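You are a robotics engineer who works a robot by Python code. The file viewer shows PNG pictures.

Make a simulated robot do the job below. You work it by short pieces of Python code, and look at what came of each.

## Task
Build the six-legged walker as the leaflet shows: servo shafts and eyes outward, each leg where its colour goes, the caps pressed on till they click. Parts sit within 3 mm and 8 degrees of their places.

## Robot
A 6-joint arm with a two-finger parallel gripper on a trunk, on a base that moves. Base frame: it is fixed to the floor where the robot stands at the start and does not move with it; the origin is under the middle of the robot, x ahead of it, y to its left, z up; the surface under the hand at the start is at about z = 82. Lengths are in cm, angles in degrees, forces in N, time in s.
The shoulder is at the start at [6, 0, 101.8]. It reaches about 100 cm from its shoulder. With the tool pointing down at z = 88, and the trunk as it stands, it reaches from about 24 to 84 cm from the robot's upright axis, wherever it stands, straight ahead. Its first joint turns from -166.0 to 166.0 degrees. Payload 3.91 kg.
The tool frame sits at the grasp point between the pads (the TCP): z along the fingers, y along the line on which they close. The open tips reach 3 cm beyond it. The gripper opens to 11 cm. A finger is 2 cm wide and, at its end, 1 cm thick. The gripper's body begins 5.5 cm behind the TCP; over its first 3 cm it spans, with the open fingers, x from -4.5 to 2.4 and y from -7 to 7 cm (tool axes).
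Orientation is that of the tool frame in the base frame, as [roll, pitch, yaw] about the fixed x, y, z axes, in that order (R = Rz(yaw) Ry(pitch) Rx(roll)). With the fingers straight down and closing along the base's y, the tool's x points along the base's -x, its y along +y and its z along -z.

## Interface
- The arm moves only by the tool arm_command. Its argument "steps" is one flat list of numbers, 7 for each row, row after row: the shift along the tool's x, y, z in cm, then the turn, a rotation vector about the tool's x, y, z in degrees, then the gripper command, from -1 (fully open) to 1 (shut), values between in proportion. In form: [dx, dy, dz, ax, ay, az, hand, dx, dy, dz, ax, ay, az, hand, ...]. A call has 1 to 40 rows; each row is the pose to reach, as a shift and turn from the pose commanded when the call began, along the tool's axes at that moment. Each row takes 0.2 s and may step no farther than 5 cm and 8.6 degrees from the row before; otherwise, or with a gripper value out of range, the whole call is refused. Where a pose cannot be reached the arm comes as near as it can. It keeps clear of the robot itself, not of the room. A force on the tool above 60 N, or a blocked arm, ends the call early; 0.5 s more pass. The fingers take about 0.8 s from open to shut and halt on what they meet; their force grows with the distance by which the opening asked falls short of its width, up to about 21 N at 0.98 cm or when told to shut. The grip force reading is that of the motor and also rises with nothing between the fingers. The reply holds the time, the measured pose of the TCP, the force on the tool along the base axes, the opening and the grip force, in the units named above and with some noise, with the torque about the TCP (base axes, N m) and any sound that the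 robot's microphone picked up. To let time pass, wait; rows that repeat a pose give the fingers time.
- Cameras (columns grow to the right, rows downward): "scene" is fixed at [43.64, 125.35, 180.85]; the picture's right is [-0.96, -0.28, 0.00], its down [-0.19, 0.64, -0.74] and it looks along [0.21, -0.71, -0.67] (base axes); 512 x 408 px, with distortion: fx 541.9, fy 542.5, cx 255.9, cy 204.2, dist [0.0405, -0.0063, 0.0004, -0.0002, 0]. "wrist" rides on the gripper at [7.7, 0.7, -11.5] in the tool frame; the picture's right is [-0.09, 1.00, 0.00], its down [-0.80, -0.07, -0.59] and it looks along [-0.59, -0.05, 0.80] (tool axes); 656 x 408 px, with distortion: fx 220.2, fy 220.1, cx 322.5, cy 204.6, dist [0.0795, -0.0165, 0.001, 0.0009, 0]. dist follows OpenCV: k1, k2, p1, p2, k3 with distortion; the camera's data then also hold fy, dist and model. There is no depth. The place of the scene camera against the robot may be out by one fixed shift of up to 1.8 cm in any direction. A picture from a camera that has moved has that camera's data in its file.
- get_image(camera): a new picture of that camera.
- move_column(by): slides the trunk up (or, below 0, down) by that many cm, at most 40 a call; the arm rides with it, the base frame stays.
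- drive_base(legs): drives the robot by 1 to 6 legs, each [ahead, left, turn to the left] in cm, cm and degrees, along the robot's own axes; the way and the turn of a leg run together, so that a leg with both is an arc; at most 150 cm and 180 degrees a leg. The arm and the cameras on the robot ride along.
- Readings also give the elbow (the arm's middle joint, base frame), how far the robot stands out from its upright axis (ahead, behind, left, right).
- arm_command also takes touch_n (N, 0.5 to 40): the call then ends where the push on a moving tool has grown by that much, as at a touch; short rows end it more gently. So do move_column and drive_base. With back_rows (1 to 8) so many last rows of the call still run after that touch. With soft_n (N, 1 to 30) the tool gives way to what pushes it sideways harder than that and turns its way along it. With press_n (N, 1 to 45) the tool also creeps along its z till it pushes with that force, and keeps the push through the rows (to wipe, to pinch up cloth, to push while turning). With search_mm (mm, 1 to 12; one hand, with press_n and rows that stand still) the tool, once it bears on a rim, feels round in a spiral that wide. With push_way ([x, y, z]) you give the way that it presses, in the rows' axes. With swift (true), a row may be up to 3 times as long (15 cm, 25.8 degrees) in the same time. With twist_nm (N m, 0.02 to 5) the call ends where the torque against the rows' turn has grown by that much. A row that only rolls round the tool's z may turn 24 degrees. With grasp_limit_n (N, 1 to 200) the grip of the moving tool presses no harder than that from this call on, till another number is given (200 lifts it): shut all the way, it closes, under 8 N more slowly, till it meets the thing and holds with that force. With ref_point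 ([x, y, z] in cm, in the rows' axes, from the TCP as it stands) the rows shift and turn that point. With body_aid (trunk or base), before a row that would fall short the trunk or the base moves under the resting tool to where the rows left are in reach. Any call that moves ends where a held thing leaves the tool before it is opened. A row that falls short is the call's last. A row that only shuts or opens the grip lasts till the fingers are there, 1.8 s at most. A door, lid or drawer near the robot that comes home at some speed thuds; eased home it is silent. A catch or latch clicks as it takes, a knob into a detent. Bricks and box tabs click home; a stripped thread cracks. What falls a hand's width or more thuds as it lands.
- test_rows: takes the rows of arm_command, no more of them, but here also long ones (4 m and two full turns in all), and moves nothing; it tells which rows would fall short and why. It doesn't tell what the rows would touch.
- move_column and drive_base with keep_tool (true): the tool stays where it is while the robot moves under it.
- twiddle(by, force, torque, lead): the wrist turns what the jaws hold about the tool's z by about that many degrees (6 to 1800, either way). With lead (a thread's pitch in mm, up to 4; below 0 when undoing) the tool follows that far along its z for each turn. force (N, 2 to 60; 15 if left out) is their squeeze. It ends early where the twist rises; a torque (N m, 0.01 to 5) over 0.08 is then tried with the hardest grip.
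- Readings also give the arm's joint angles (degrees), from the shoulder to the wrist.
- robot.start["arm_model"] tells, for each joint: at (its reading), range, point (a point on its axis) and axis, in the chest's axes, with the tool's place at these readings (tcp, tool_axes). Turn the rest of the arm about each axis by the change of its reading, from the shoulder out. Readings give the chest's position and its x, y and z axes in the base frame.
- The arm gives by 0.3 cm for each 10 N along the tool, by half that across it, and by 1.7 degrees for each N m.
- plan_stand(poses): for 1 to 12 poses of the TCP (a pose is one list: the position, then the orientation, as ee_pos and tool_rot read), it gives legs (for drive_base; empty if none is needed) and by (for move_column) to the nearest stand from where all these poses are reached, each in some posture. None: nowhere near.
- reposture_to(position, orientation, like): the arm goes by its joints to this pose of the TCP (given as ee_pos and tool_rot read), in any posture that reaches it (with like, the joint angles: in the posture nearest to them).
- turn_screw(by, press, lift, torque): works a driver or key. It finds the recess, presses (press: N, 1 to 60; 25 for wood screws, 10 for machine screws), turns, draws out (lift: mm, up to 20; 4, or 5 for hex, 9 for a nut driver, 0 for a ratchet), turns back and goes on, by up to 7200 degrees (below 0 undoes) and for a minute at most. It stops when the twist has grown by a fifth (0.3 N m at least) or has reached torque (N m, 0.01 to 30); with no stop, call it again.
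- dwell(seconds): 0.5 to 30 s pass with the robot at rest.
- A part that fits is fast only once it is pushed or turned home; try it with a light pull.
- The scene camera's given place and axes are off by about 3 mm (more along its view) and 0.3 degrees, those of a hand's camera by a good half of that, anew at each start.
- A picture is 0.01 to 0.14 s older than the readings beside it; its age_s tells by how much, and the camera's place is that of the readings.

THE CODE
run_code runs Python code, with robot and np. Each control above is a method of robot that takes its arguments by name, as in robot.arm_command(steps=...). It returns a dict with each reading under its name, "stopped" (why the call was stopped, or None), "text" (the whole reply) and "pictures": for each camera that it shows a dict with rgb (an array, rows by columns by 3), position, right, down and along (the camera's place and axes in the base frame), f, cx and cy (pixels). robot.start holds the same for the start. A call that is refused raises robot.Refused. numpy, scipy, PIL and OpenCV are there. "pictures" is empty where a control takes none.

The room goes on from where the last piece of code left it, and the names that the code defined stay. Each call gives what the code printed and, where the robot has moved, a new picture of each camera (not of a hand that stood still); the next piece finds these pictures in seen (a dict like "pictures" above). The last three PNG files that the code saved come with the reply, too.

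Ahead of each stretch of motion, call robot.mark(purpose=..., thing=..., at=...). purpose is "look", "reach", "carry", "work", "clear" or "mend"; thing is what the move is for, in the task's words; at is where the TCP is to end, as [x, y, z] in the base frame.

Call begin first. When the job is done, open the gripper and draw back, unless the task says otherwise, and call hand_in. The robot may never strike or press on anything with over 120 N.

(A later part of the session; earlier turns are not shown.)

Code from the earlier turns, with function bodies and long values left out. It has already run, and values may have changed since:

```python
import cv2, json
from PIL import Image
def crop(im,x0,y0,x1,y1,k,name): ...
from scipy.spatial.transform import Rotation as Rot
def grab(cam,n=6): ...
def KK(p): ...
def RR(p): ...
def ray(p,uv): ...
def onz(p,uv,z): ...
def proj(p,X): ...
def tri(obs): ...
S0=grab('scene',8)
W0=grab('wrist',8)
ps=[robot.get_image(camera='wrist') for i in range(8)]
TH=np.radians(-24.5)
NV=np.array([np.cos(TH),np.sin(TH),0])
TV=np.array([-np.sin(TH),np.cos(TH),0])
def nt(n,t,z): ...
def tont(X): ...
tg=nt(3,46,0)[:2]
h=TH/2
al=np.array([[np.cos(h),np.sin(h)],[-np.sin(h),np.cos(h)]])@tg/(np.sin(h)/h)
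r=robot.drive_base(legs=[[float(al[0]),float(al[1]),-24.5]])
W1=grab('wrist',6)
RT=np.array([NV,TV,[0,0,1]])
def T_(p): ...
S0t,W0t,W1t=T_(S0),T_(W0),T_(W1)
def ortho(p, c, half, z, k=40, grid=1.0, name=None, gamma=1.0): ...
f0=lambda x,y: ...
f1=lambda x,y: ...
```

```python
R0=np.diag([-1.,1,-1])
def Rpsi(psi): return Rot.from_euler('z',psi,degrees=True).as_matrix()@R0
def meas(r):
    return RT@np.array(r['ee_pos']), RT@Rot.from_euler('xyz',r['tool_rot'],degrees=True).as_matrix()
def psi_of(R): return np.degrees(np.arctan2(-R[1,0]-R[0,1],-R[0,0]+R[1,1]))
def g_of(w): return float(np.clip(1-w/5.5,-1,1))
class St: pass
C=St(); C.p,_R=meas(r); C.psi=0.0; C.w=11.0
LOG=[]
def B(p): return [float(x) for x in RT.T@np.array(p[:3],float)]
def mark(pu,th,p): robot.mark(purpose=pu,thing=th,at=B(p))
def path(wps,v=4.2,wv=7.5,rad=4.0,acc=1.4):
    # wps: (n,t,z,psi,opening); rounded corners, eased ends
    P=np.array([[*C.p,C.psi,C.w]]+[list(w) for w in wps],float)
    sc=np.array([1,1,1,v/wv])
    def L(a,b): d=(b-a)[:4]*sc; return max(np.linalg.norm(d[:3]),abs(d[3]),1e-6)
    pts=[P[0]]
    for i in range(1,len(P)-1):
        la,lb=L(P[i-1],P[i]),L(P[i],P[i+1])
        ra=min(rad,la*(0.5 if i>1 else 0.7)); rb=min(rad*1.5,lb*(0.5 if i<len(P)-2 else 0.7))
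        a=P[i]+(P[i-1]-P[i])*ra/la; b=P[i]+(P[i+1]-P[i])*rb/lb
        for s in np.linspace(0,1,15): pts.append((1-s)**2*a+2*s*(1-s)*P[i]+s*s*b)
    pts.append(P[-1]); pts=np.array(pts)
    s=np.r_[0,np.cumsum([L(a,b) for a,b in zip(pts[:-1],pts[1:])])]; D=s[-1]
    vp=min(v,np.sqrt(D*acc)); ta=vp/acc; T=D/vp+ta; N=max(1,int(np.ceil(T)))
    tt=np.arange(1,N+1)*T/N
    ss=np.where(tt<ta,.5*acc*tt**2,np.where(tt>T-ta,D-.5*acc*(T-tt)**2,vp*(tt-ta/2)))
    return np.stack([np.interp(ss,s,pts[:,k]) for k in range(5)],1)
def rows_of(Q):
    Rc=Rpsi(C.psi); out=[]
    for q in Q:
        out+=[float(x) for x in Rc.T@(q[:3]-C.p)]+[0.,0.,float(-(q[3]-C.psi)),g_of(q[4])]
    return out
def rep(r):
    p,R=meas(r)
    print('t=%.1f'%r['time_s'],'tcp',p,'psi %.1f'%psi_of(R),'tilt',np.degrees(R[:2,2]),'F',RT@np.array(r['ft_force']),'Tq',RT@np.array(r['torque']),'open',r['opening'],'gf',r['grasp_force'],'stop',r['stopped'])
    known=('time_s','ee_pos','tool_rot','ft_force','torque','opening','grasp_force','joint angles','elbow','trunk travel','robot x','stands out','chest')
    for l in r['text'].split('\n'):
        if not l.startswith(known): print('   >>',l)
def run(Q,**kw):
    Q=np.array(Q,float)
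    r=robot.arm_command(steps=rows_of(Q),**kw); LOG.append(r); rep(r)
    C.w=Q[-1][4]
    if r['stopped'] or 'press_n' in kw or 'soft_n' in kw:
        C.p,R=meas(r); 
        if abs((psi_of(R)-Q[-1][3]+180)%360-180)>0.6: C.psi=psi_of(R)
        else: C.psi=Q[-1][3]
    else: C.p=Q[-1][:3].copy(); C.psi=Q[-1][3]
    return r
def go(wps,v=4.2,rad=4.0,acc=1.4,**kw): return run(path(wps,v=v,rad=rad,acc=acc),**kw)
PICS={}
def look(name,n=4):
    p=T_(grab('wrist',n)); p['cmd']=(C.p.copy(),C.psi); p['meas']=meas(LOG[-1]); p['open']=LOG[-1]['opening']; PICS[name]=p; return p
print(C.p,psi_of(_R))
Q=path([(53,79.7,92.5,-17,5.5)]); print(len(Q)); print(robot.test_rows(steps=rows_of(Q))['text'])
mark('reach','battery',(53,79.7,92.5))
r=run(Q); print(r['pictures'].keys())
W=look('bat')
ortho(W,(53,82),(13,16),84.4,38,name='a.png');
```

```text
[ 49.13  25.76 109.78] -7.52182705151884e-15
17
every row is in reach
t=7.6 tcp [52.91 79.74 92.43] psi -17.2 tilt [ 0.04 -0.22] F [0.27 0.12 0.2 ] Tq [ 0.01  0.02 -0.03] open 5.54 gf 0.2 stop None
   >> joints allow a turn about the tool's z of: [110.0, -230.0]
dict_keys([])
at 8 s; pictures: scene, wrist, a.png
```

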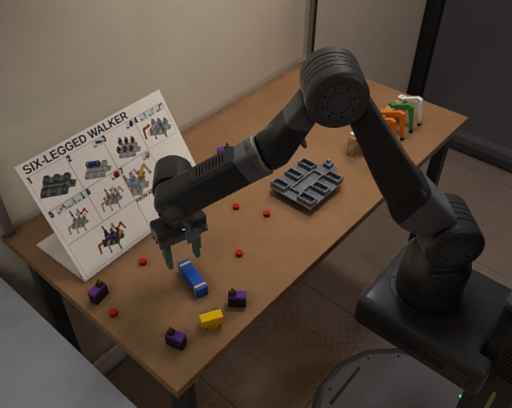

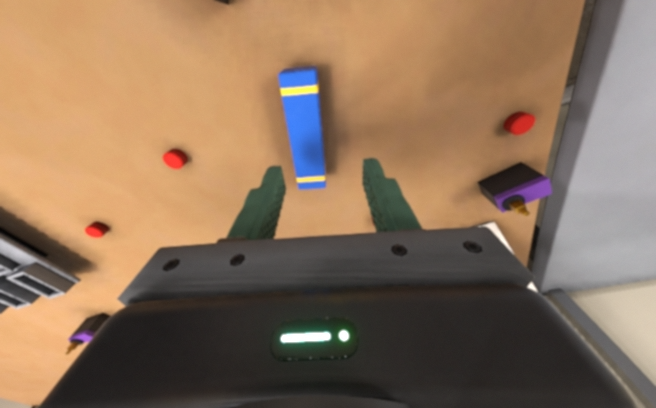

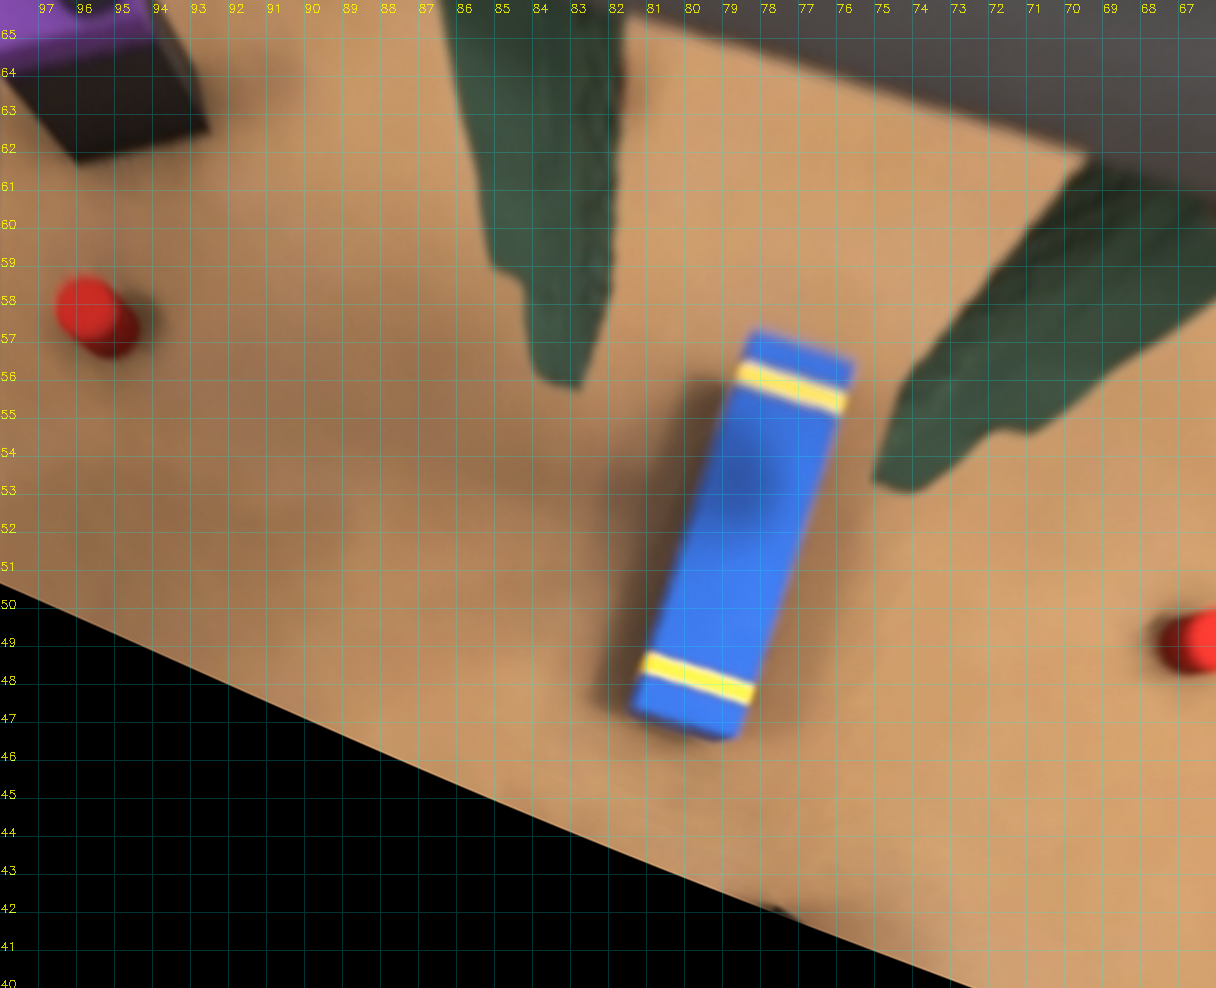

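```python
from scipy.optimize import least_squares
from scipy.spatial import ConvexHull
from scipy.ndimage import map_coordinates, gaussian_filter
W0t['meas']=meas(robot.start); W0t['open']=11.03; W1t['meas']=(np.array([49.13,25.76,109.78]),Rpsi(0)); W1t['open']=11.03
PICS['W0']=W0t;PICS['W1']=W1t
for k,p in PICS.items():
    P,R=p['meas']; print(k,R.T@(p['position']-P),(RR(p)@R).round(4).tolist())
print(robot.start['arm_model']['tcp'])
class Prim:
    def __init__(s,V,E,sil=None):
        s.V=np.array(V,float); s.E=E; s.sil=sil
def box(cx,cy,z0,z1,lx,ly,edges='tv',ang=0):
    c,sn=np.cos(np.radians(ang)),np.sin(np.radians(ang))
    V=[[cx+c*sx*lx/2-sn*sy*ly/2,cy+sn*sx*lx/2+c*sy*ly/2,z] for z in(z0,z1) for sx,sy in((-1,-1),(1,-1),(1,1),(-1,1))]
    E=[]
    if 't' in edges:E+=[(4+i,4+(i+1)%4) for i in range(4)]
    if 'b' in edges:E+=[(i,(i+1)%4) for i in range(4)]
    if 'v' in edges:E+=[(i,i+4) for i in range(4)]
    return Prim(V,E)
def cyl(cx,cy,z0,z1,r,edges='t',N=24):
    a=np.arange(N)*2*np.pi/N
    V=[[cx+r*np.cos(x),cy+r*np.sin(x),z] for z in(z0,z1) for x in a];E=[]
    if 't' in edges:E+=[(N+i,N+(i+1)%N) for i in range(N)]
    if 'b' in edges:E+=[(i,(i+1)%N) for i in range(N)]
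    return Prim(V,E)
def lines(V,E):
    p=Prim(V,E); p.sil='noocc'; return p
def rect(cx,cy,z,lx,ly): return lines([[cx+sx*lx/2,cy+sy*ly/2,z] for sx,sy in((-1,-1),(1,-1),(1,1),(-1,1))],[(i,(i+1)%4) for i in range(4)])
def place(prims,n,t,z,yaw,rx=0,ry=0):
    R=Rot.from_euler('xyz',[rx,ry,yaw],degrees=True).as_matrix()
    return [Prim(p.V@R.T+[n,t,z],p.E,p.sil) for p in prims]
def pj(p,X):
    q=(np.asarray(X,float).reshape(-1,3)-p['position'])@(p['R'] if 'R' in p else RR(p)).T; x=q[:,0]/q[:,2];y=q[:,1]/q[:,2]
    k1,k2,p1,p2,k3=p['dist'];r2=x*x+y*y;f=1+k1*r2+k2*r2*r2
    uv=np.c_[p['f']*(x*f+2*p1*x*y+p2*(r2+2*x*x))+p['cx'],p['fy']*(y*f+p1*(r2+2*y*y)+2*p2*x*y)+p['cy']]
    uv[(q[:,2]<=0.1)|(r2>3.8)]=-1000
    return uv
def handmask(p):
    im=p['rgb'].astype(int); m=np.zeros(im.shape[:2],np.uint8)
    if im.shape[1]!=656: return m>0
    cv2.fillPoly(m,[np.array([(10,408),(116,296),(150,243),(500,221),(535,275),(640,408)])],1)
    g=((im[...,1]>im[...,0]+4)&(im[...,1]>=im[...,2])&(im[...,1]<125)&(im[...,1]<im[...,0]*1.9+8)).astype(np.uint8); g[:150]=0
    g=cv2.morphologyEx(g,cv2.MORPH_OPEN,np.ones((3,3),np.uint8))
    n,lab=cv2.connectedComponents(g|m); m=(lab==lab[400,320]).astype(np.uint8)
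    return cv2.dilate(m,np.ones((7,7),np.uint8))>0
def visible(p,X,prims):
    vis=np.ones(len(X),bool); o=p['position']; D=X-o; Ln=np.linalg.norm(D,axis=1)
    for pr in prims:
        if pr.sil=='noocc': continue
        eq=ConvexHull(pr.V).equations; a=(eq[:,:3]@o+eq[:,3]+0.012)[None]; b=D@eq[:,:3].T
        with np.errstate(all='ignore'): t=-a/b
        t0=np.where(b<0,t,-np.inf).max(1); t1=np.where(b>0,t,np.inf).min(1)
        vis&=~((t0<t1)&(t0<1-0.03/Ln)&(t1>0))
    return vis
def flat(prims):
    V=np.vstack([p.V for p in prims]);E=[];o=0
    for p in prims: E+=[(a+o,b+o) for a,b in p.E]; o+=len(p.V)
    return V,np.array(E)
def samples(p,prims,occ=(),step=2.0):
    V,E=flat(prims); uv=pj(p,V); I=[];S=[]
    for j,(a,b) in enumerate(E):
        if uv[a,0]<-500 or uv[b,0]<-500: continue
        L=np.linalg.norm(uv[a]-uv[b])
        if L<5: s=[.5]
        else: s=np.linspace(2/L,1-2/L,max(1,int((L-4)/step)+1)) if L>6 else [.5]
        I+=[j]*len(s);S+=list(s)
    if not I: return np.zeros(0,int),np.zeros(0,int),np.zeros(0)
    I=np.array(I);S=np.array(S);A,Bv=E[I,0],E[I,1]
    X=V[A]*(1-S[:,None])+V[Bv]*S[:,None]; u=pj(p,X); H,Wd=p['rgb'].shape[:2]
    ok=(u[:,0]>3)&(u[:,0]<Wd-4)&(u[:,1]>3)&(u[:,1]<H-4)&visible(p,X,list(prims)+list(occ))
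    if 'mask' not in p: p['mask']=handmask(p)
    ok[ok]&=~p['mask'][u[ok,1].round().astype(int),u[ok,0].round().astype(int)]
    return A[ok],Bv[ok],S[ok]
def measure(p,prims,occ=(),rng=2.5,gmin=4):
    A,Bv,S=samples(p,prims,occ); V,E=flat(prims)
    if len(A)==0: return None
    X=V[A]*(1-S[:,None])+V[Bv]*S[:,None]; u=pj(p,X); tg=pj(p,X+1e-3*(V[Bv]-V[A]))-u; tg/=np.linalg.norm(tg,axis=1)[:,None]+1e-12; nr=np.c_[-tg[:,1],tg[:,0]]
    if 'fl' not in p: p['fl']=[gaussian_filter(p['rgb'][...,c].astype(np.float32),0.5) for c in range(3)]
    ds=np.arange(-rng-1,rng+1.01,.125); pr=0
    for o in(-1,0,1):
        q=u[:,None]+nr[:,None]*ds[None,:,None]+tg[:,None]*o*.8
        pr=pr+np.stack([map_coordinates(f,[q[...,1],q[...,0]],order=1,mode='nearest') for f in p['fl']],-1)/3
    g=np.linalg.norm(gaussian_filter(pr,(0,4,0),order=(0,1,0),mode='nearest'),axis=2)*8
    pk=(g[:,1:-1]>g[:,:-2])&(g[:,1:-1]>=g[:,2:])&(abs(ds[1:-1])<=rng)[None]
    sc=np.where(pk,np.sqrt(g[:,1:-1])*np.exp(-.5*(ds[1:-1]/(rng*.6))**2),0); j=sc.argmax(1)+1; i=np.arange(len(j))
    gm=g[i,j]; ok=(sc.max(1)>0)&(gm>gmin)
    off=ds[j]+.125*.5*(g[i,j-1]-g[i,j+1])/(g[i,j-1]-2*gm+g[i,j+1]-1e-9)
    return dict(A=A[ok],B=Bv[ok],S=S[ok],u=(u+nr*off[:,None])[ok],n=nr[ok],w=np.minimum(gm[ok]/20,1))
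def resid(p,V,m):
    X=V[m['A']]*(1-m['S'][:,None])+V[m['B']]*m['S'][:,None]
    return ((pj(p,X)-m['u'])*m['n']).sum(1)*m['w']
def fit(model,x0,free,pics,occ=(),rngs=(4,2.5,2,1.5),prior=None,verb=True):
    x=dict(x0)
    for rg in rngs:
        pr=model(x); M=[(p,measure(p,pr,occ,rg)) for p in pics]; M=[(p,m) for p,m in M if m is not None]
        def f(v):
            y=dict(x);y.update(zip(free,v));V,_=flat(model(y))
            return np.concatenate([resid(p,V,m) for p,m in M]+[np.array([(y[k]-x0[k])/(prior or {}).get(k,10)*.3 for k in free])])
        s=least_squares(f,[x[k] for k in free],loss='soft_l1',f_scale=.3); x.update(zip(free,[float(a) for a in s.x]))
    if verb: print({k:round(x[k],3) for k in free},'n',len(s.fun),'mad %.2f'%np.median(abs(s.fun)))
    return x
def show(p,prims,name=None,k=6,pad=14,occ=(),gamma=1,size=None):
    V,E=flat(prims); uv=pj(p,V); uv=uv[uv[:,0]>-500]; H,Wd=p['rgb'].shape[:2]
    x0,y0=np.maximum(uv.min(0)-pad,0).astype(int); x1,y1=np.minimum(uv.max(0)+pad,[Wd,H]).astype(int)
    if size: k=size/max(x1-x0,y1-y0)
    im=cv2.resize(np.ascontiguousarray(p['rgb'][y0:y1,x0:x1]),None,fx=k,fy=k,interpolation=cv2.INTER_CUBIC)
    if gamma!=1: im=(255*(im/255.)**gamma).astype(np.uint8)
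    A,Bv,S=samples(p,prims,occ,step=1.2)
    if len(A):
        for u in pj(p,V[A]*(1-S[:,None])+V[Bv]*S[:,None]): cv2.circle(im,tuple(int(round(a)) for a in(u-[x0,y0]+.5)*k-.5),1,(0,255,0),-1)
    if name: Image.fromarray(im).save(name)
    return im
def mosaic(ims,name):
    H=max(i.shape[0] for i in ims); Image.fromarray(np.hstack([np.pad(i,((0,H-i.shape[0]),(0,4),(0,0))) for i in ims])).save(name)
def frame_m(x):
    P=[box(0,0,x['zp']-.4,x['zp'],x['PW'],x['PL'],''),box(0,x['ny'],x['zp']-.4,x['zp'],x['nw'],4,'')]
    wl=x['wl'];lx,ly=x['il'],x['iw']
    def tray(cx,cy,lx,ly,z,wl):
        return [box(cx+s*(lx+wl)/2,cy,x['zp'],z,wl,ly+2*wl,'') for s in(-1,1)]+[box(cx,cy+s*(ly+wl)/2,x['zp'],z,lx+2*wl,wl,'') for s in(-1,1)]+[rect(cx,cy,z,lx,ly),rect(cx,cy,z,lx+2*wl,ly+2*wl)]
    for sx in(-1,1):
        for j in(-1,0,1): P+=tray(sx*x['px'],j*x['py'],lx,ly,x['zr'],wl)
    P+=tray(0,x['by'],x['bw'],x['bl'],x['zb'],x['bwl'])
    P+=[box(0,x['hy'],x['zp'],x['hz1'],x['hw1'],x['hw1'],'t'),box(0,x['hy'],x['hz1'],x['hz2'],x['hw2'],x['hw2'],'t')]
    a=x['nw']/2;y0=x['ny']-2;y1=-x['PL']/2;z=x['zp']
    P+=[lines([[-a,y1,z],[-a,y0,z],[a,y0,z],[a,y1,z]],[(0,1),(1,2),(2,3)])]
    return place(P,x['n'],x['t'],0,x['yaw'],0,0)
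FR=dict(n=51.5,t=35.15,yaw=0,zp=85.1,PW=13.8,PL=15.2,ny=-9.6,nw=4.3,wl=.35,il=4.1,iw=2.1,px=4.55,py=6,zr=86.5,by=0,bw=2.9,bl=10.2,zb=85.7,bwl=.3,hy=-10.1,hz1=86.3,hw1=2,hz2=87.5,hw2=.9)
FR=fit(frame_m,FR,['n','t','yaw','zr','px','py','zb','zp','hy'],[W0t,W1t],rngs=(2,1.5,1.5))
FR=fit(frame_m,FR,['n','t','yaw','zr','px','py','zb','zp','hy','il','iw','wl','bw','bl','by','bwl','ny','nw','hz1','hz2','hw1','hw2'],[W0t,W1t],rngs=(1.5,1.5,1.2),prior={k:.3 for k in FR})
show(W1t,frame_m(FR),'a.png',k=7);show(W0t,frame_m(FR),'b.png',k=7);show(S0t,frame_m(FR),'c.png',k=10);
```

```text
bat [  7.67   0.62 -11.63] [[-0.0888, 0.996, -0.0027], [-0.7991, -0.0728, -0.5967], [-0.5946, -0.0508, 0.8024]]
W0 [  7.64   0.7  -11.66] [[-0.0906, 0.9959, 0.0002], [-0.8006, -0.0727, -0.5948], [-0.5923, -0.054, 0.8039]]
W1 [  7.64   0.74 -11.57] [[-0.0884, 0.9961, -0.0018], [-0.8015, -0.0722, -0.5936], [-0.5914, -0.0511, 0.8048]]
[45.92, -20.11, 8.02]
{'n': 51.513, 't': 35.149, 'yaw': -0.632, 'zr': 86.332, 'px': 4.548, 'py': 6.037, 'zb': 85.835, 'zp': 84.745, 'hy': -10.113} n 1244 mad 0.33
{'n': 51.505, 't': 35.147, 'yaw': -0.529, 'zr': 86.416, 'px': 4.545, 'py': 6.036, 'zb': 85.975, 'zp': 84.801, 'hy': -10.11, 'il': 4.014, 'iw': 2.019, 'wl': 0.469, 'bw': 2.857, 'bl': 10.113, 'by': -0.023, 'bwl': 0.42, 'ny': -9.68, 'nw': 4.437, 'hz1': 86.415, 'hz2': 87.524, 'hw1': 2.249, 'hw2': 0.885} n 1242 mad 0.17
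at 8 s; pictures: a.png, b.png, c.png
```

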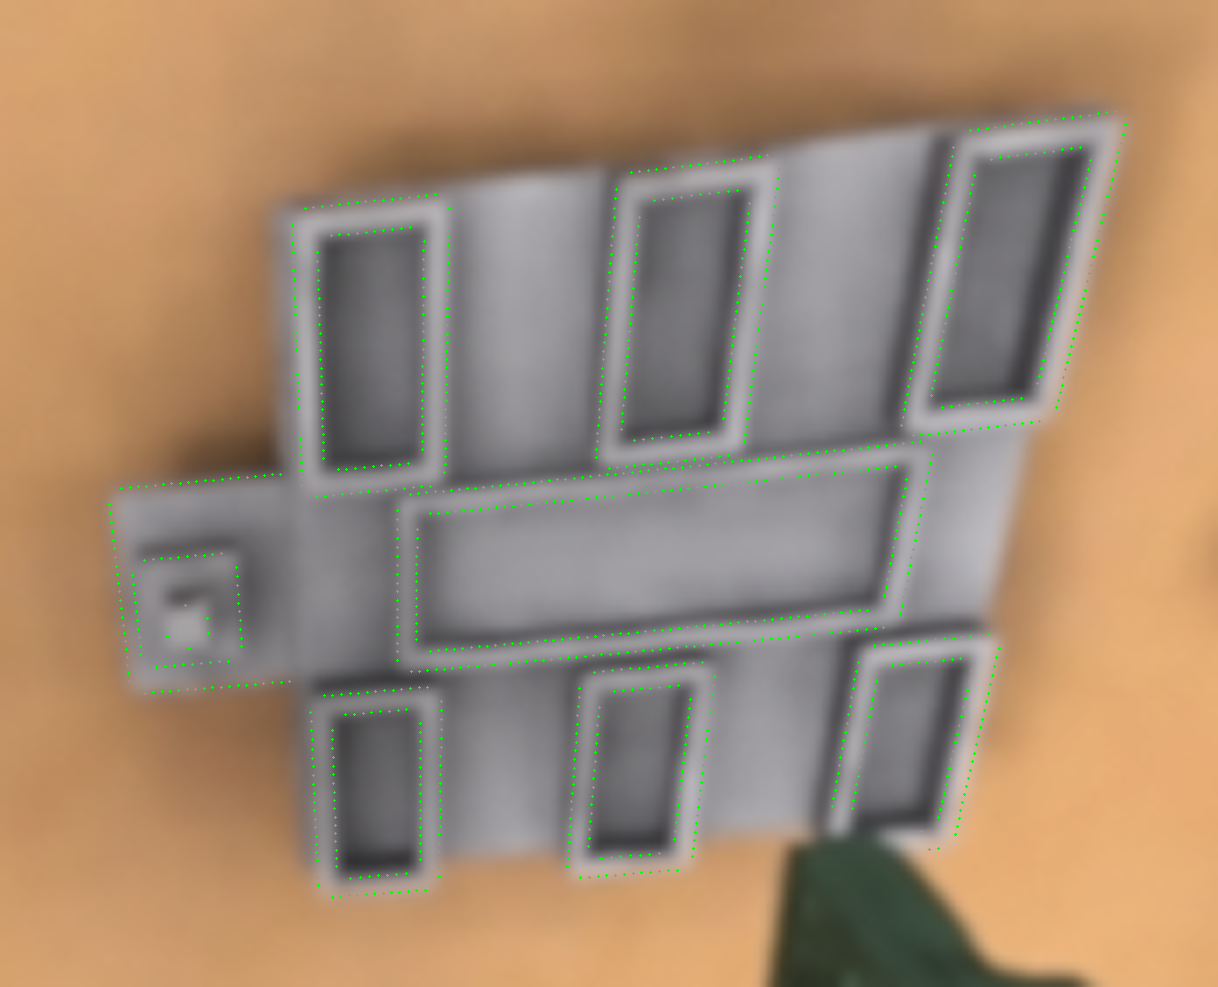

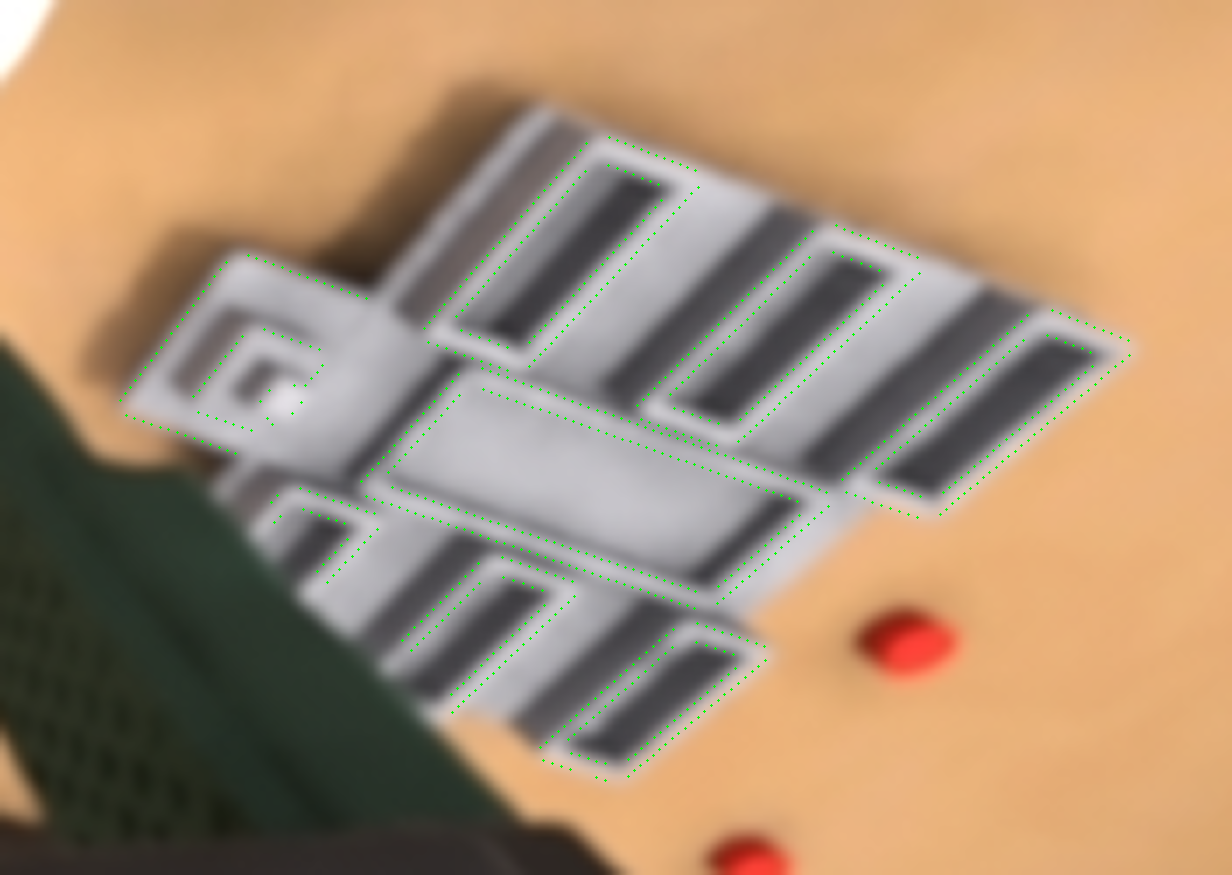

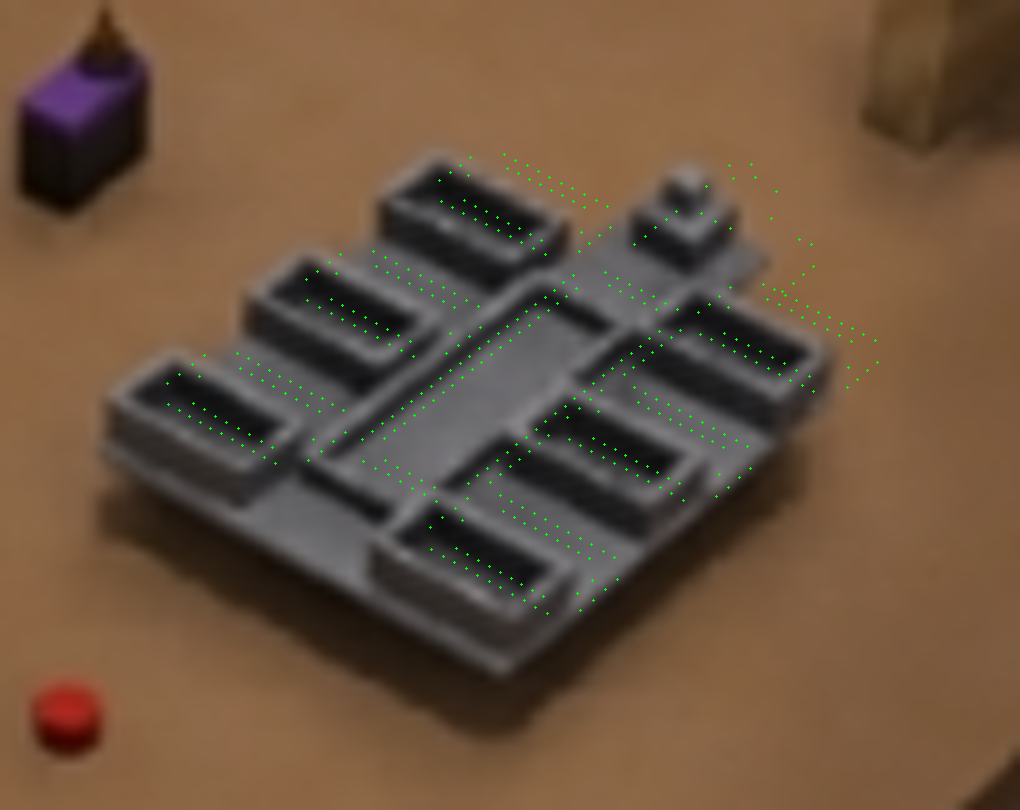

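```python
CAL=dict(wx=0,wy=0,wz=0,wa=0,wb=0,wc=0,sx=-0.9,sy=-1.0,sz=0,sa=0,sb=0,sc=0)
CAMT=np.array([7.65,0.69,-11.62]); CAMR=np.mean([RR(p)@p['meas'][1] for p in PICS.values()],0); u,_,vt=np.linalg.svd(CAMR); CAMR=u@vt  # cam<-tool
def raw(p):
    if 'p0' not in p: p['p0']=p['position'].copy(); p['R0']=RR(p)
def calib(p,x):
    raw(p)
    if p['rgb'].shape[1]==656:
        Rt=p['R0'].T@CAMR
        p['position']=p['p0']+Rt@np.array([x['wx'],x['wy'],x['wz']])
        R=Rot.from_rotvec(np.radians([x['wa'],x['wb'],x['wc']])).as_matrix()@p['R0']
    else:
        p['position']=p['p0']+np.array([x['sx'],x['sy'],x['sz']])
        R=Rot.from_rotvec(np.radians([x['sa'],x['sb'],x['sc']])).as_matrix()@p['R0']
    p['R']=R;p['right'],p['down'],p['along']=R
def toolpose(p):
    raw(p); Rt=p['R0'].T@CAMR; return p['p0']-Rt@CAMT,Rt
def gfit(items,x0,free,rngs=(3,2,1.5),prior=None,verb=True):
    # items: (model, pics[, occ]); cameras are refitted too
    x=dict(x0); allp={id(p):p for it in items for p in it[1]}
    for rg in rngs:
        for p in allp.values(): calib(p,x)
        M=[]
        for it in items:
            pr=it[0](x); occ=it[2](x) if len(it)>2 else ()
            M.append([(p,m) for p,m in[(p,measure(p,pr,occ,rg)) for p in it[1]] if m is not None])
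        def f(v):
            y=dict(x);y.update(zip(free,v));o=[]
            for p in allp.values(): calib(p,y)
            for it,Ms in zip(items,M):
                V,_=flat(it[0](y)); o+=[resid(p,V,m) for p,m in Ms]
            return np.concatenate(o+[np.array([(y[k]-(0 if k in CAL and k[0]=='w' else x0[k]))/(prior or {}).get(k,3)*1.0 for k in free])])
        s=least_squares(f,[x[k] for k in free],loss='soft_l1',f_scale=.4,max_nfev=15); x.update(zip(free,[float(a) for a in s.x]))
    for p in allp.values(): calib(p,x)
    if verb: print({k:round(x[k],2) for k in free},'n',len(s.fun),'mad %.2f'%np.median(abs(s.fun)))
    return x
Wb=PICS['bat']
# first the scene shift from points
pts=[((51.4,25.05,87.5),(190+693/5-.4,80+400/5-.4)),((53.4,50.25,82.87),(266.5,213.5)),((61.54,53.43,82.88),(236,206))]
def red(p,uv,rad=9):
    im=p['rgb'].astype(float);x,y=int(uv[0]),int(uv[1]);s=im[y-rad:y+rad+1,x-rad:x+rad+1];m=s[...,0]-1.0*(s[...,1]+s[...,2]);m=np.clip((m-m.max()*.45)/(m.max()*.3),0,1)
    yy,xx=np.mgrid[y-rad:y+rad+1,x-rad:x+rad+1];return np.array([(m*xx).sum(),(m*yy).sum()])/m.sum()
cobs={'c1':[(S0t,(113,312)),(Wb,(521,123))],'c2':[(S0t,(143,261)),(W0t,(611,271))],'c3':[(S0t,(169,237)),(W0t,(575,265)),(W1t,(589,172))],
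'c4':[(S0t,(239,253)),(W0t,(631,205)),(W1t,(606,68)),(Wb,(174,158))],'c5':[(S0t,(236,206)),(W0t,(527,231)),(W1t,(480,157))],'c6':[(S0t,(266,213)),(W0t,(550,200)),(W1t,(477,112)),(Wb,(95,229))]}
cobs={k:[(p,red(p,uv,6 if p is S0t else 14)) for p,uv in v] for k,v in cobs.items()}
def f(v):
    calib(S0t,{**CAL,**dict(zip(['sx','sy','sz','sa','sb','sc'],v))})
    return np.r_[np.concatenate([np.ravel(pj(p,tri(o)[0])-uv) for o in cobs.values() for p,uv in o]),(pj(S0t,pts[0][0])-pts[0][1]).ravel(),v[:3]/3,v[3:]/.6]
s=least_squares(f,np.zeros(6));print(s.x);f(s.x);CAL.update(zip(['sx','sy','sz','sa','sb','sc'],s.x))
for k,o in cobs.items(): print(k,tri(o))
ortho(S0t,(54,86),(16,16),84.9,35,2,name='a.png');ortho(S0t,(74,40),(12,14),84.9,40,2,name='b.png');crop(Wb['rgb'],460,100,580,230,9,'c.png')
```

```text
[-0.94 -1.1   0.54  0.08 -0.08 -0.05]
c1 (array([58.43, 96.36, 83.31]), [array([-0., -0.]), array([-0. , -0.1])])
c2 (array([65.07, 82.32, 83.25]), [array([0., 0.]), array([-0.,  0.])])
c3 (array([66.35, 72.67, 83.29]), [array([-0.1, -0. ]), array([0.4, 0.2]), array([-0.6, -0.2])])
c4 (array([49.32, 65.19, 83.33]), [array([-0. ,  0.1]), array([0.6, 0.2]), array([-0.8, -0.2]), array([0.3, 0.3])])
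c5 (array([61.36, 53.08, 83.26]), [array([-0. ,  0.1]), array([0.4, 0.2]), array([-0.5,  0. ])])
c6 (array([53.26, 49.82, 83.36]), [array([ 0.1, -0.1]), array([0.8, 0.2]), array([-0.7, -0.2]), array([ 1. , -0.1])])
at 8 s; pictures: a.png, b.png, c.png
```

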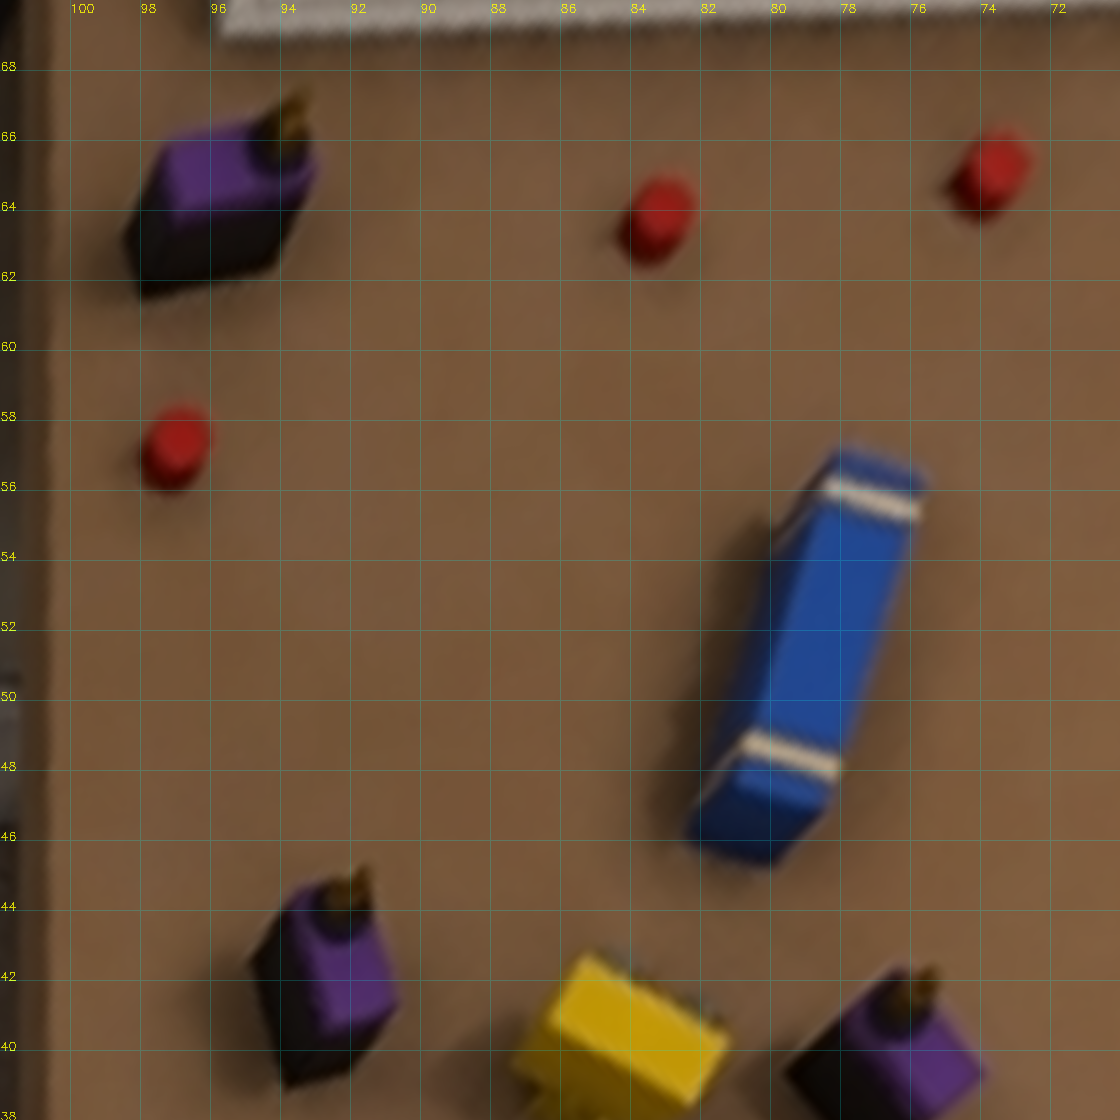

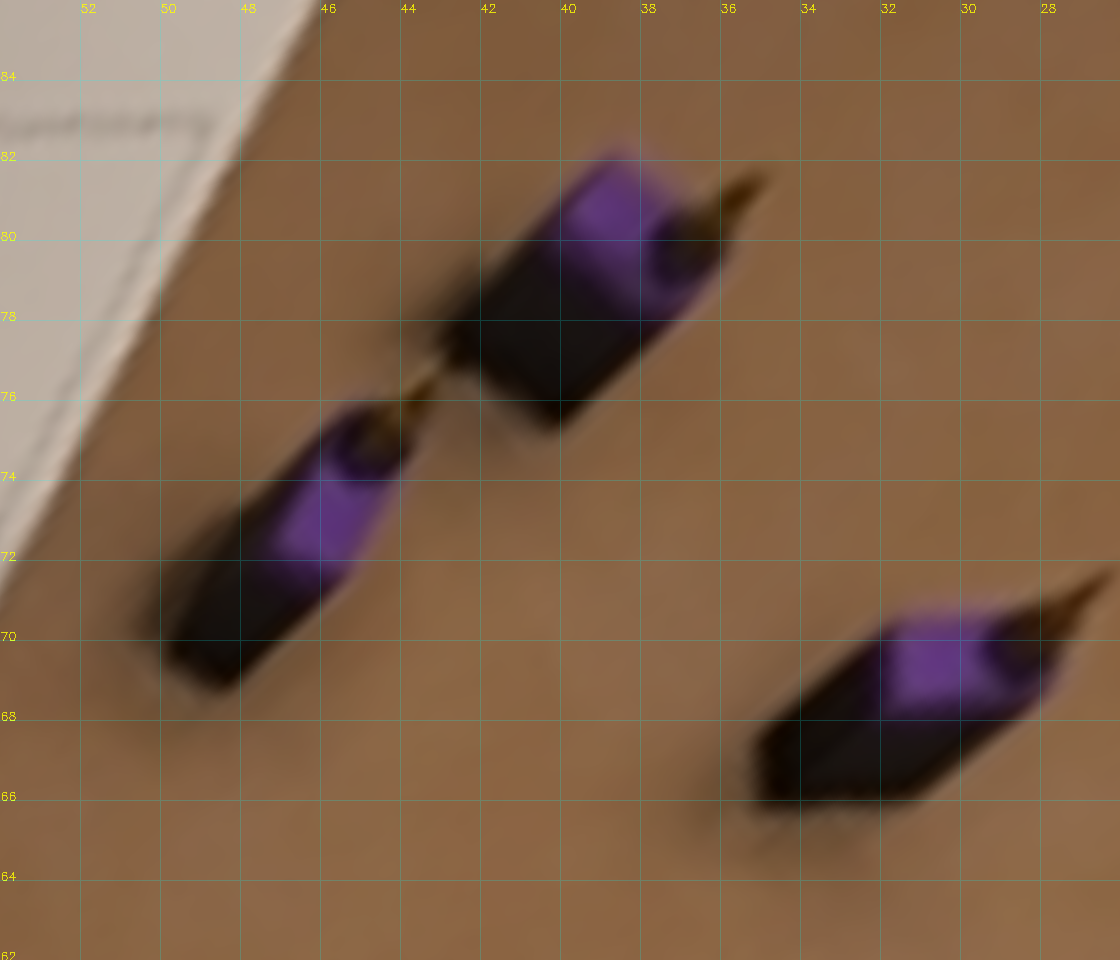

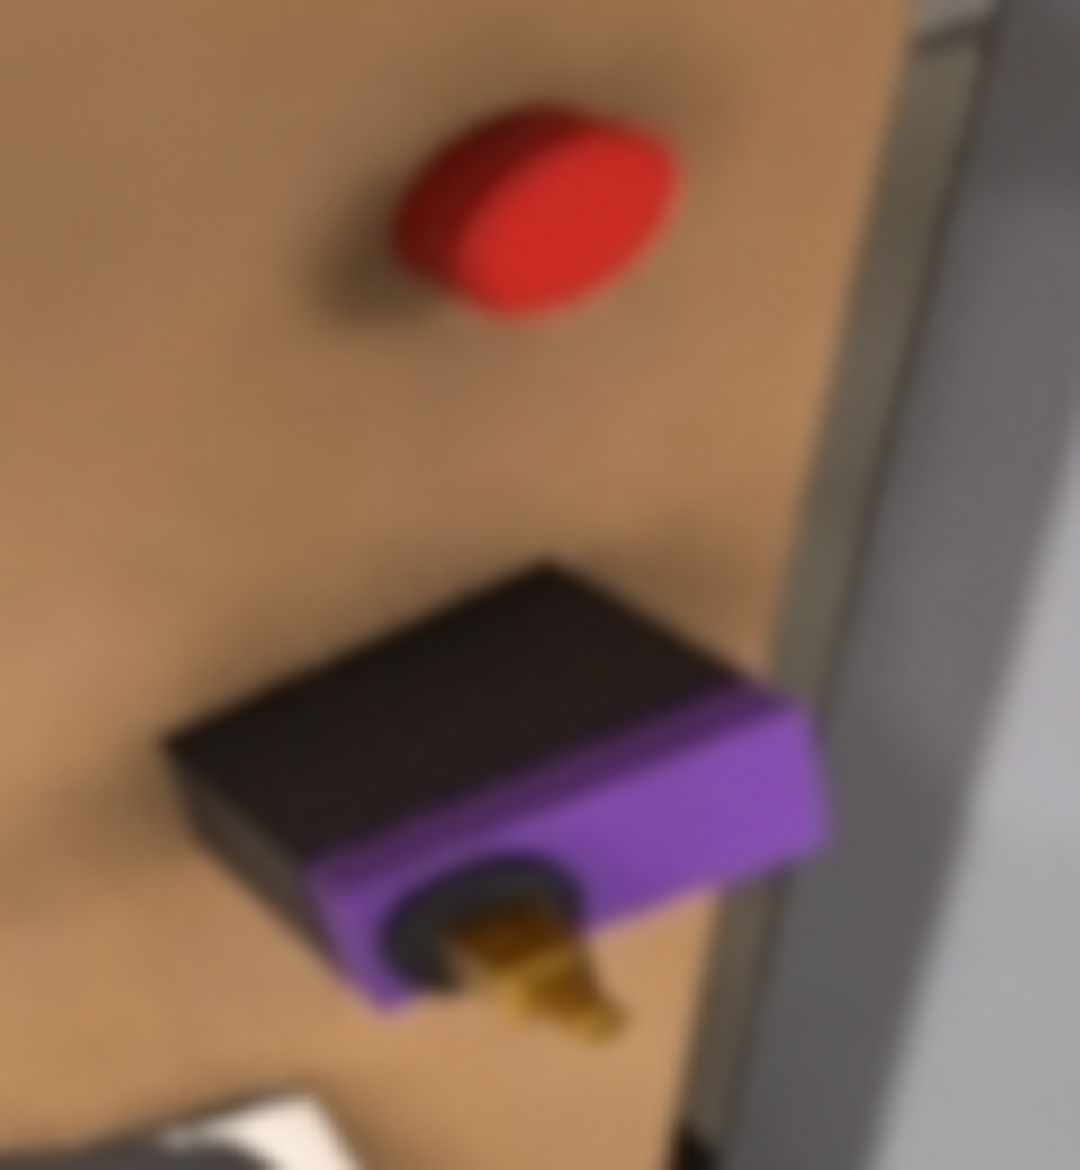

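```python
X=dict(CAL); X.update(FR); X.update(zt=82.1,cr=.8,ch=1.2,SL=4,SW=2,SH=3.5,so=1.0,br=.8,bh=.3,qw=.7,qh=.8,pw=.4,ph=.8,BL=10,BW=2.8,BH=2.5,bn=51.8,bt=78.4,bpsi=-17,bs=4.0,bsw=.5)
for k,o in cobs.items():
    P=tri(o)[0]; X[k+'n'],X[k+'t']=P[:2]
for k,(n,t,a) in dict(s1=(64.6,95.5,-78),s2=(42.3,92.5,16),s3=(40,76,38),s4=(79.1,38.9,-130),s5=(73.1,46.3,-25),s6=(68.9,30.6,-90)).items(): X[k+'n'],X[k+'t'],X[k+'a']=n,t,a
def servo_p(x,e='tvb'):
    H=x['SH'];z1=H+x['bh'];z2=z1+x['qh']
    return [box(0,0,0,H,x['SL'],x['SW'],e),cyl(x['so'],0,H,z1,x['br'],'tb'),box(x['so'],0,z1,z2,x['qw'],x['qw'],'tv'),box(x['so'],0,z2,z2+x['ph'],x['pw'],x['pw'],'tv')]
def servo_m(k,simple=False): return lambda x:place(servo_p(x)[:1 if simple else 4],x[k+'n'],x[k+'t'],x['zt'],x[k+'a'])
def cap_m(k): return lambda x:place([cyl(0,0,0,x['ch'],x['cr'],'tb')],x[k+'n'],x[k+'t'],x['zt'],0)
def bat_p(x): return [box(0,0,0,x['BH'],x['BL'],x['BW'],'tvb')]+[lines([[s*x['bs']+q*x['bsw']/2,w*x['BW']/2*.9,x['BH']] for w in(-1,1)],[(0,1)]) for s in(-1,1) for q in(-1,1)]
bat_m=lambda x:place(bat_p(x),x['bn'],x['bt'],x['zt'],x['bpsi'])
for k in ['s1','s2','s3','s4','s5','s6']:
    X=fit(servo_m(k,True),X,[k+'n',k+'t',k+'a'],[S0t],rngs=(3,2,2))
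X=fit(servo_m('s1',True),X,['s1n','s1t','s1a','SH','SL','SW','zt'],[S0t,Wb],rngs=(5,3,2,2),prior=dict(zt=.2))
X=fit(bat_m,X,['bn','bt','bpsi','BH','BL','BW','bs','bsw'],[S0t,Wb],rngs=(4,3,2,2))
items=[(frame_m,[S0t,W0t,W1t,Wb]),(bat_m,[S0t,Wb]),(servo_m('s1',True),[S0t,Wb]),(servo_m('s6',True),[S0t,W1t,Wb])]+[(cap_m(k),[p for p,_ in o]) for k,o in cobs.items()]
free=list(CAL)+['n','t','yaw','zr','px','py','zb','zp','hy','hz1','hz2','zt','ch','cr','SH','SL','SW','s1n','s1t','s1a','s6n','s6t','s6a','bn','bt','bpsi','BH','BL','BW']+[k+s for k in cobs for s in'nt']
PRI=dict(wx=.15,wy=.15,wz=.15,wa=.2,wb=.2,wc=.2,sa=.3,sb=.3,sc=.3)
X=gfit(items,X,free,rngs=(2.5,2,1.5),prior=PRI)
mosaic([show(Wb,servo_m('s1')(X),size=600),show(Wb,bat_m(X),size=800),show(Wb,cap_m('c1')(X),size=400)],'a.png')
mosaic([show(S0t,servo_m(k)(X),size=330,pad=5) for k in('s1','s2','s3','s6')],'b.png');show(S0t,frame_m(X),'c.png',k=10);
```

```text
{'s1n': 64.87, 's1t': 95.403, 's1a': -77.234} n 40 mad 0.19
{'s2n': 42.454, 's2t': 92.386, 's2a': 16.16} n 42 mad 0.16
{'s3n': 39.85, 's3t': 76.206, 's3a': 39.347} n 40 mad 0.12
{'s4n': 79.581, 's4t': 38.544, 's4a': -129.219} n 30 mad 0.17
{'s5n': 73.143, 's5t': 45.961, 's5a': -28.147} n 26 mad 0.13
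{'s6n': 69.04, 's6t': 30.329, 's6a': -83.97} n 29 mad 0.13
{'s1n': 64.572, 's1t': 95.54, 's1a': -76.455, 'SH': 3.357, 'SL': 3.987, 'SW': 2.032, 'zt': 82.551} n 170 mad 0.17
{'bn': 51.626, 'bt': 78.619, 'bpsi': -17.6, 'BH': 2.924, 'BL': 9.926, 'BW': 2.748, 'bs': 3.79, 'bsw': 0.55} n 364 mad 0.22
{'wx': -0.04, 'wy': -0.4, 'wz': -0.0, 'wa': 0.07, 'wb': -0.19, 'wc': 0.16, 'sx': -0.76, 'sy': -1.4, 'sz': -0.13, 'sa': -0.08, 'sb': -0.11, 'sc': 0.04, 'n': 51.53, 't': 34.79, 'yaw': -0.27, 'zr': 86.58, 'px': 4.53, 'py': 6.02, 'zb': 86.11, 'zp': 84.97, 'hy': -10.1, 'hz1': 86.57, 'hz2': 87.69, 'zt': 82.67, 'ch': 0.97, 'cr': 0.86, 'SH': 3.34, 'SL': 3.96, 'SW': 2.04, 's1n': 64.4, 's1t': 95.19, 's1a': -76.22, 's6n': 68.65, 's6t': 30.7, 's6a': -86.64, 'bn': 51.59, 'bt': 78.27, 'bpsi': -17.36, 'BH': 2.8, 'BL': 9.93, 'BW': 2.75, 'c1n': 58.26, 'c1t': 95.91, 'c2n': 64.95, 'c2t': 82.12, 'c3n': 66.29, 'c3t': 72.5, 'c4n': 49.31, 'c4t': 64.98, 'c5n': 61.35, 'c5t': 52.86, 'c6n': 53.32, 'c6t': 49.63} n 2992 mad 0.20
at 8 s; pictures: a.png, b.png, c.png
```

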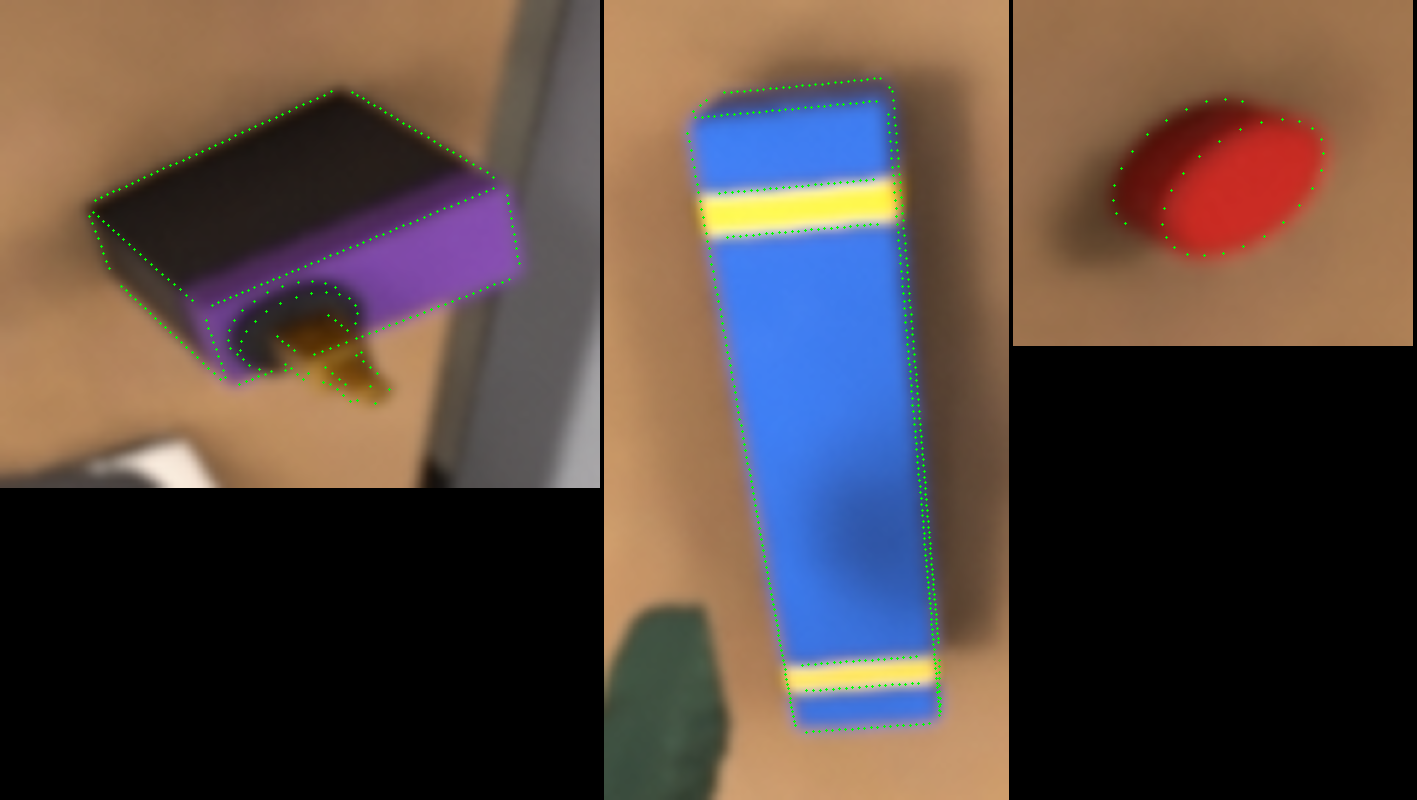

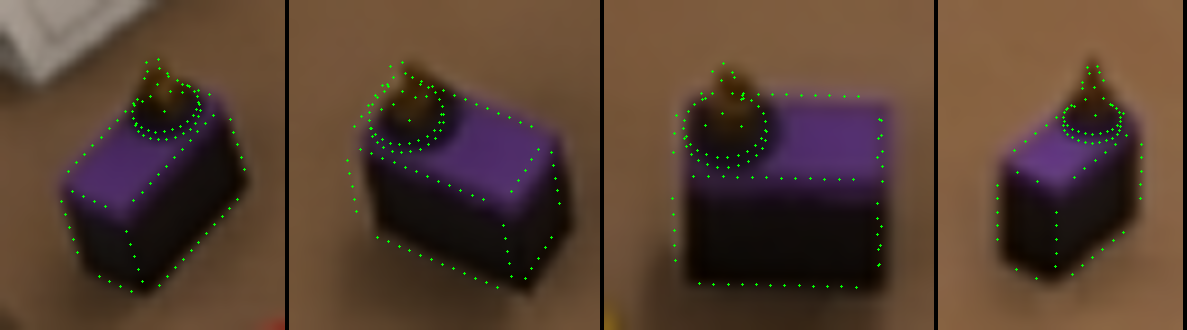

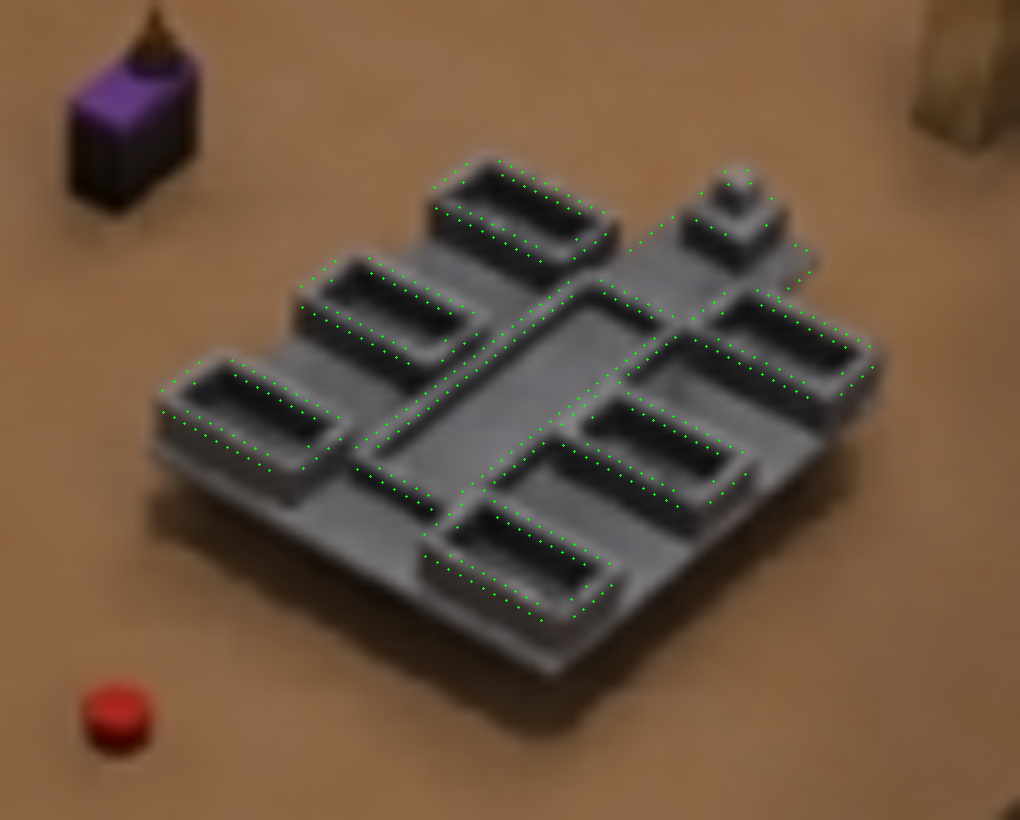

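```python
def cropg(im,x0,y0,x1,y1,k,name=None,gamma=.7,g=10):
    c=cv2.resize(np.ascontiguousarray(im[y0:y1,x0:x1]),None,fx=k,fy=k,interpolation=cv2.INTER_CUBIC); c=(255*(c/255.)**gamma).astype(np.uint8)
    for x in range(int(np.ceil(x0/g))*g,x1,g):
        a=int((x-x0+.5)*k);cv2.line(c,(a,0),(a,8),(255,255,255),1);cv2.putText(c,str(x),(a-12,20),0,.35,(255,255,255),1)
        for y in range(int(np.ceil(y0/g))*g,y1,g): cv2.circle(c,(a,int((y-y0+.5)*k)),1,(0,255,255),-1)
    for y in range(int(np.ceil(y0/g))*g,y1,g):
        a=int((y-y0+.5)*k);cv2.putText(c,str(y),(0,a+4),0,.35,(255,255,255),1)
    if name: Image.fromarray(c).save(name)
    return c
cropg(Wb['rgb'],220,145,430,250,6,'a.png');mosaic([cropg(W0t['rgb'],160,145,270,270,6),cropg(W0t['rgb'],385,145,495,270,6)],'b.png')
TC=dict(position=CAMT.copy(),R=CAMR,right=CAMR[0],down=CAMR[1],along=CAMR[2],f=Wb['f'],fy=Wb['fy'],cx=Wb['cx'],cy=Wb['cy'],dist=Wb['dist'])
print(onz(TC,[(281,166.5),(364.5,158.5),(242,169),(405,155.5)],3))
print(onz(TC,[(171,264.5),(237,259.5),(399.5,250.5),(472,247)],-5.5))
```

```text
[[ 0.59 -2.96  3.  ]
 [ 0.67  3.08  3.  ]
 [ 0.62 -5.82  3.  ]
 [ 0.61  5.88  3.  ]]
[[ 0.64 -6.23 -5.5 ]
 [ 0.63 -3.5  -5.5 ]
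 [ 0.57  3.18 -5.5 ]
 [ 0.58  5.88 -5.5 ]]
at 8 s; pictures: a.png, b.png
```

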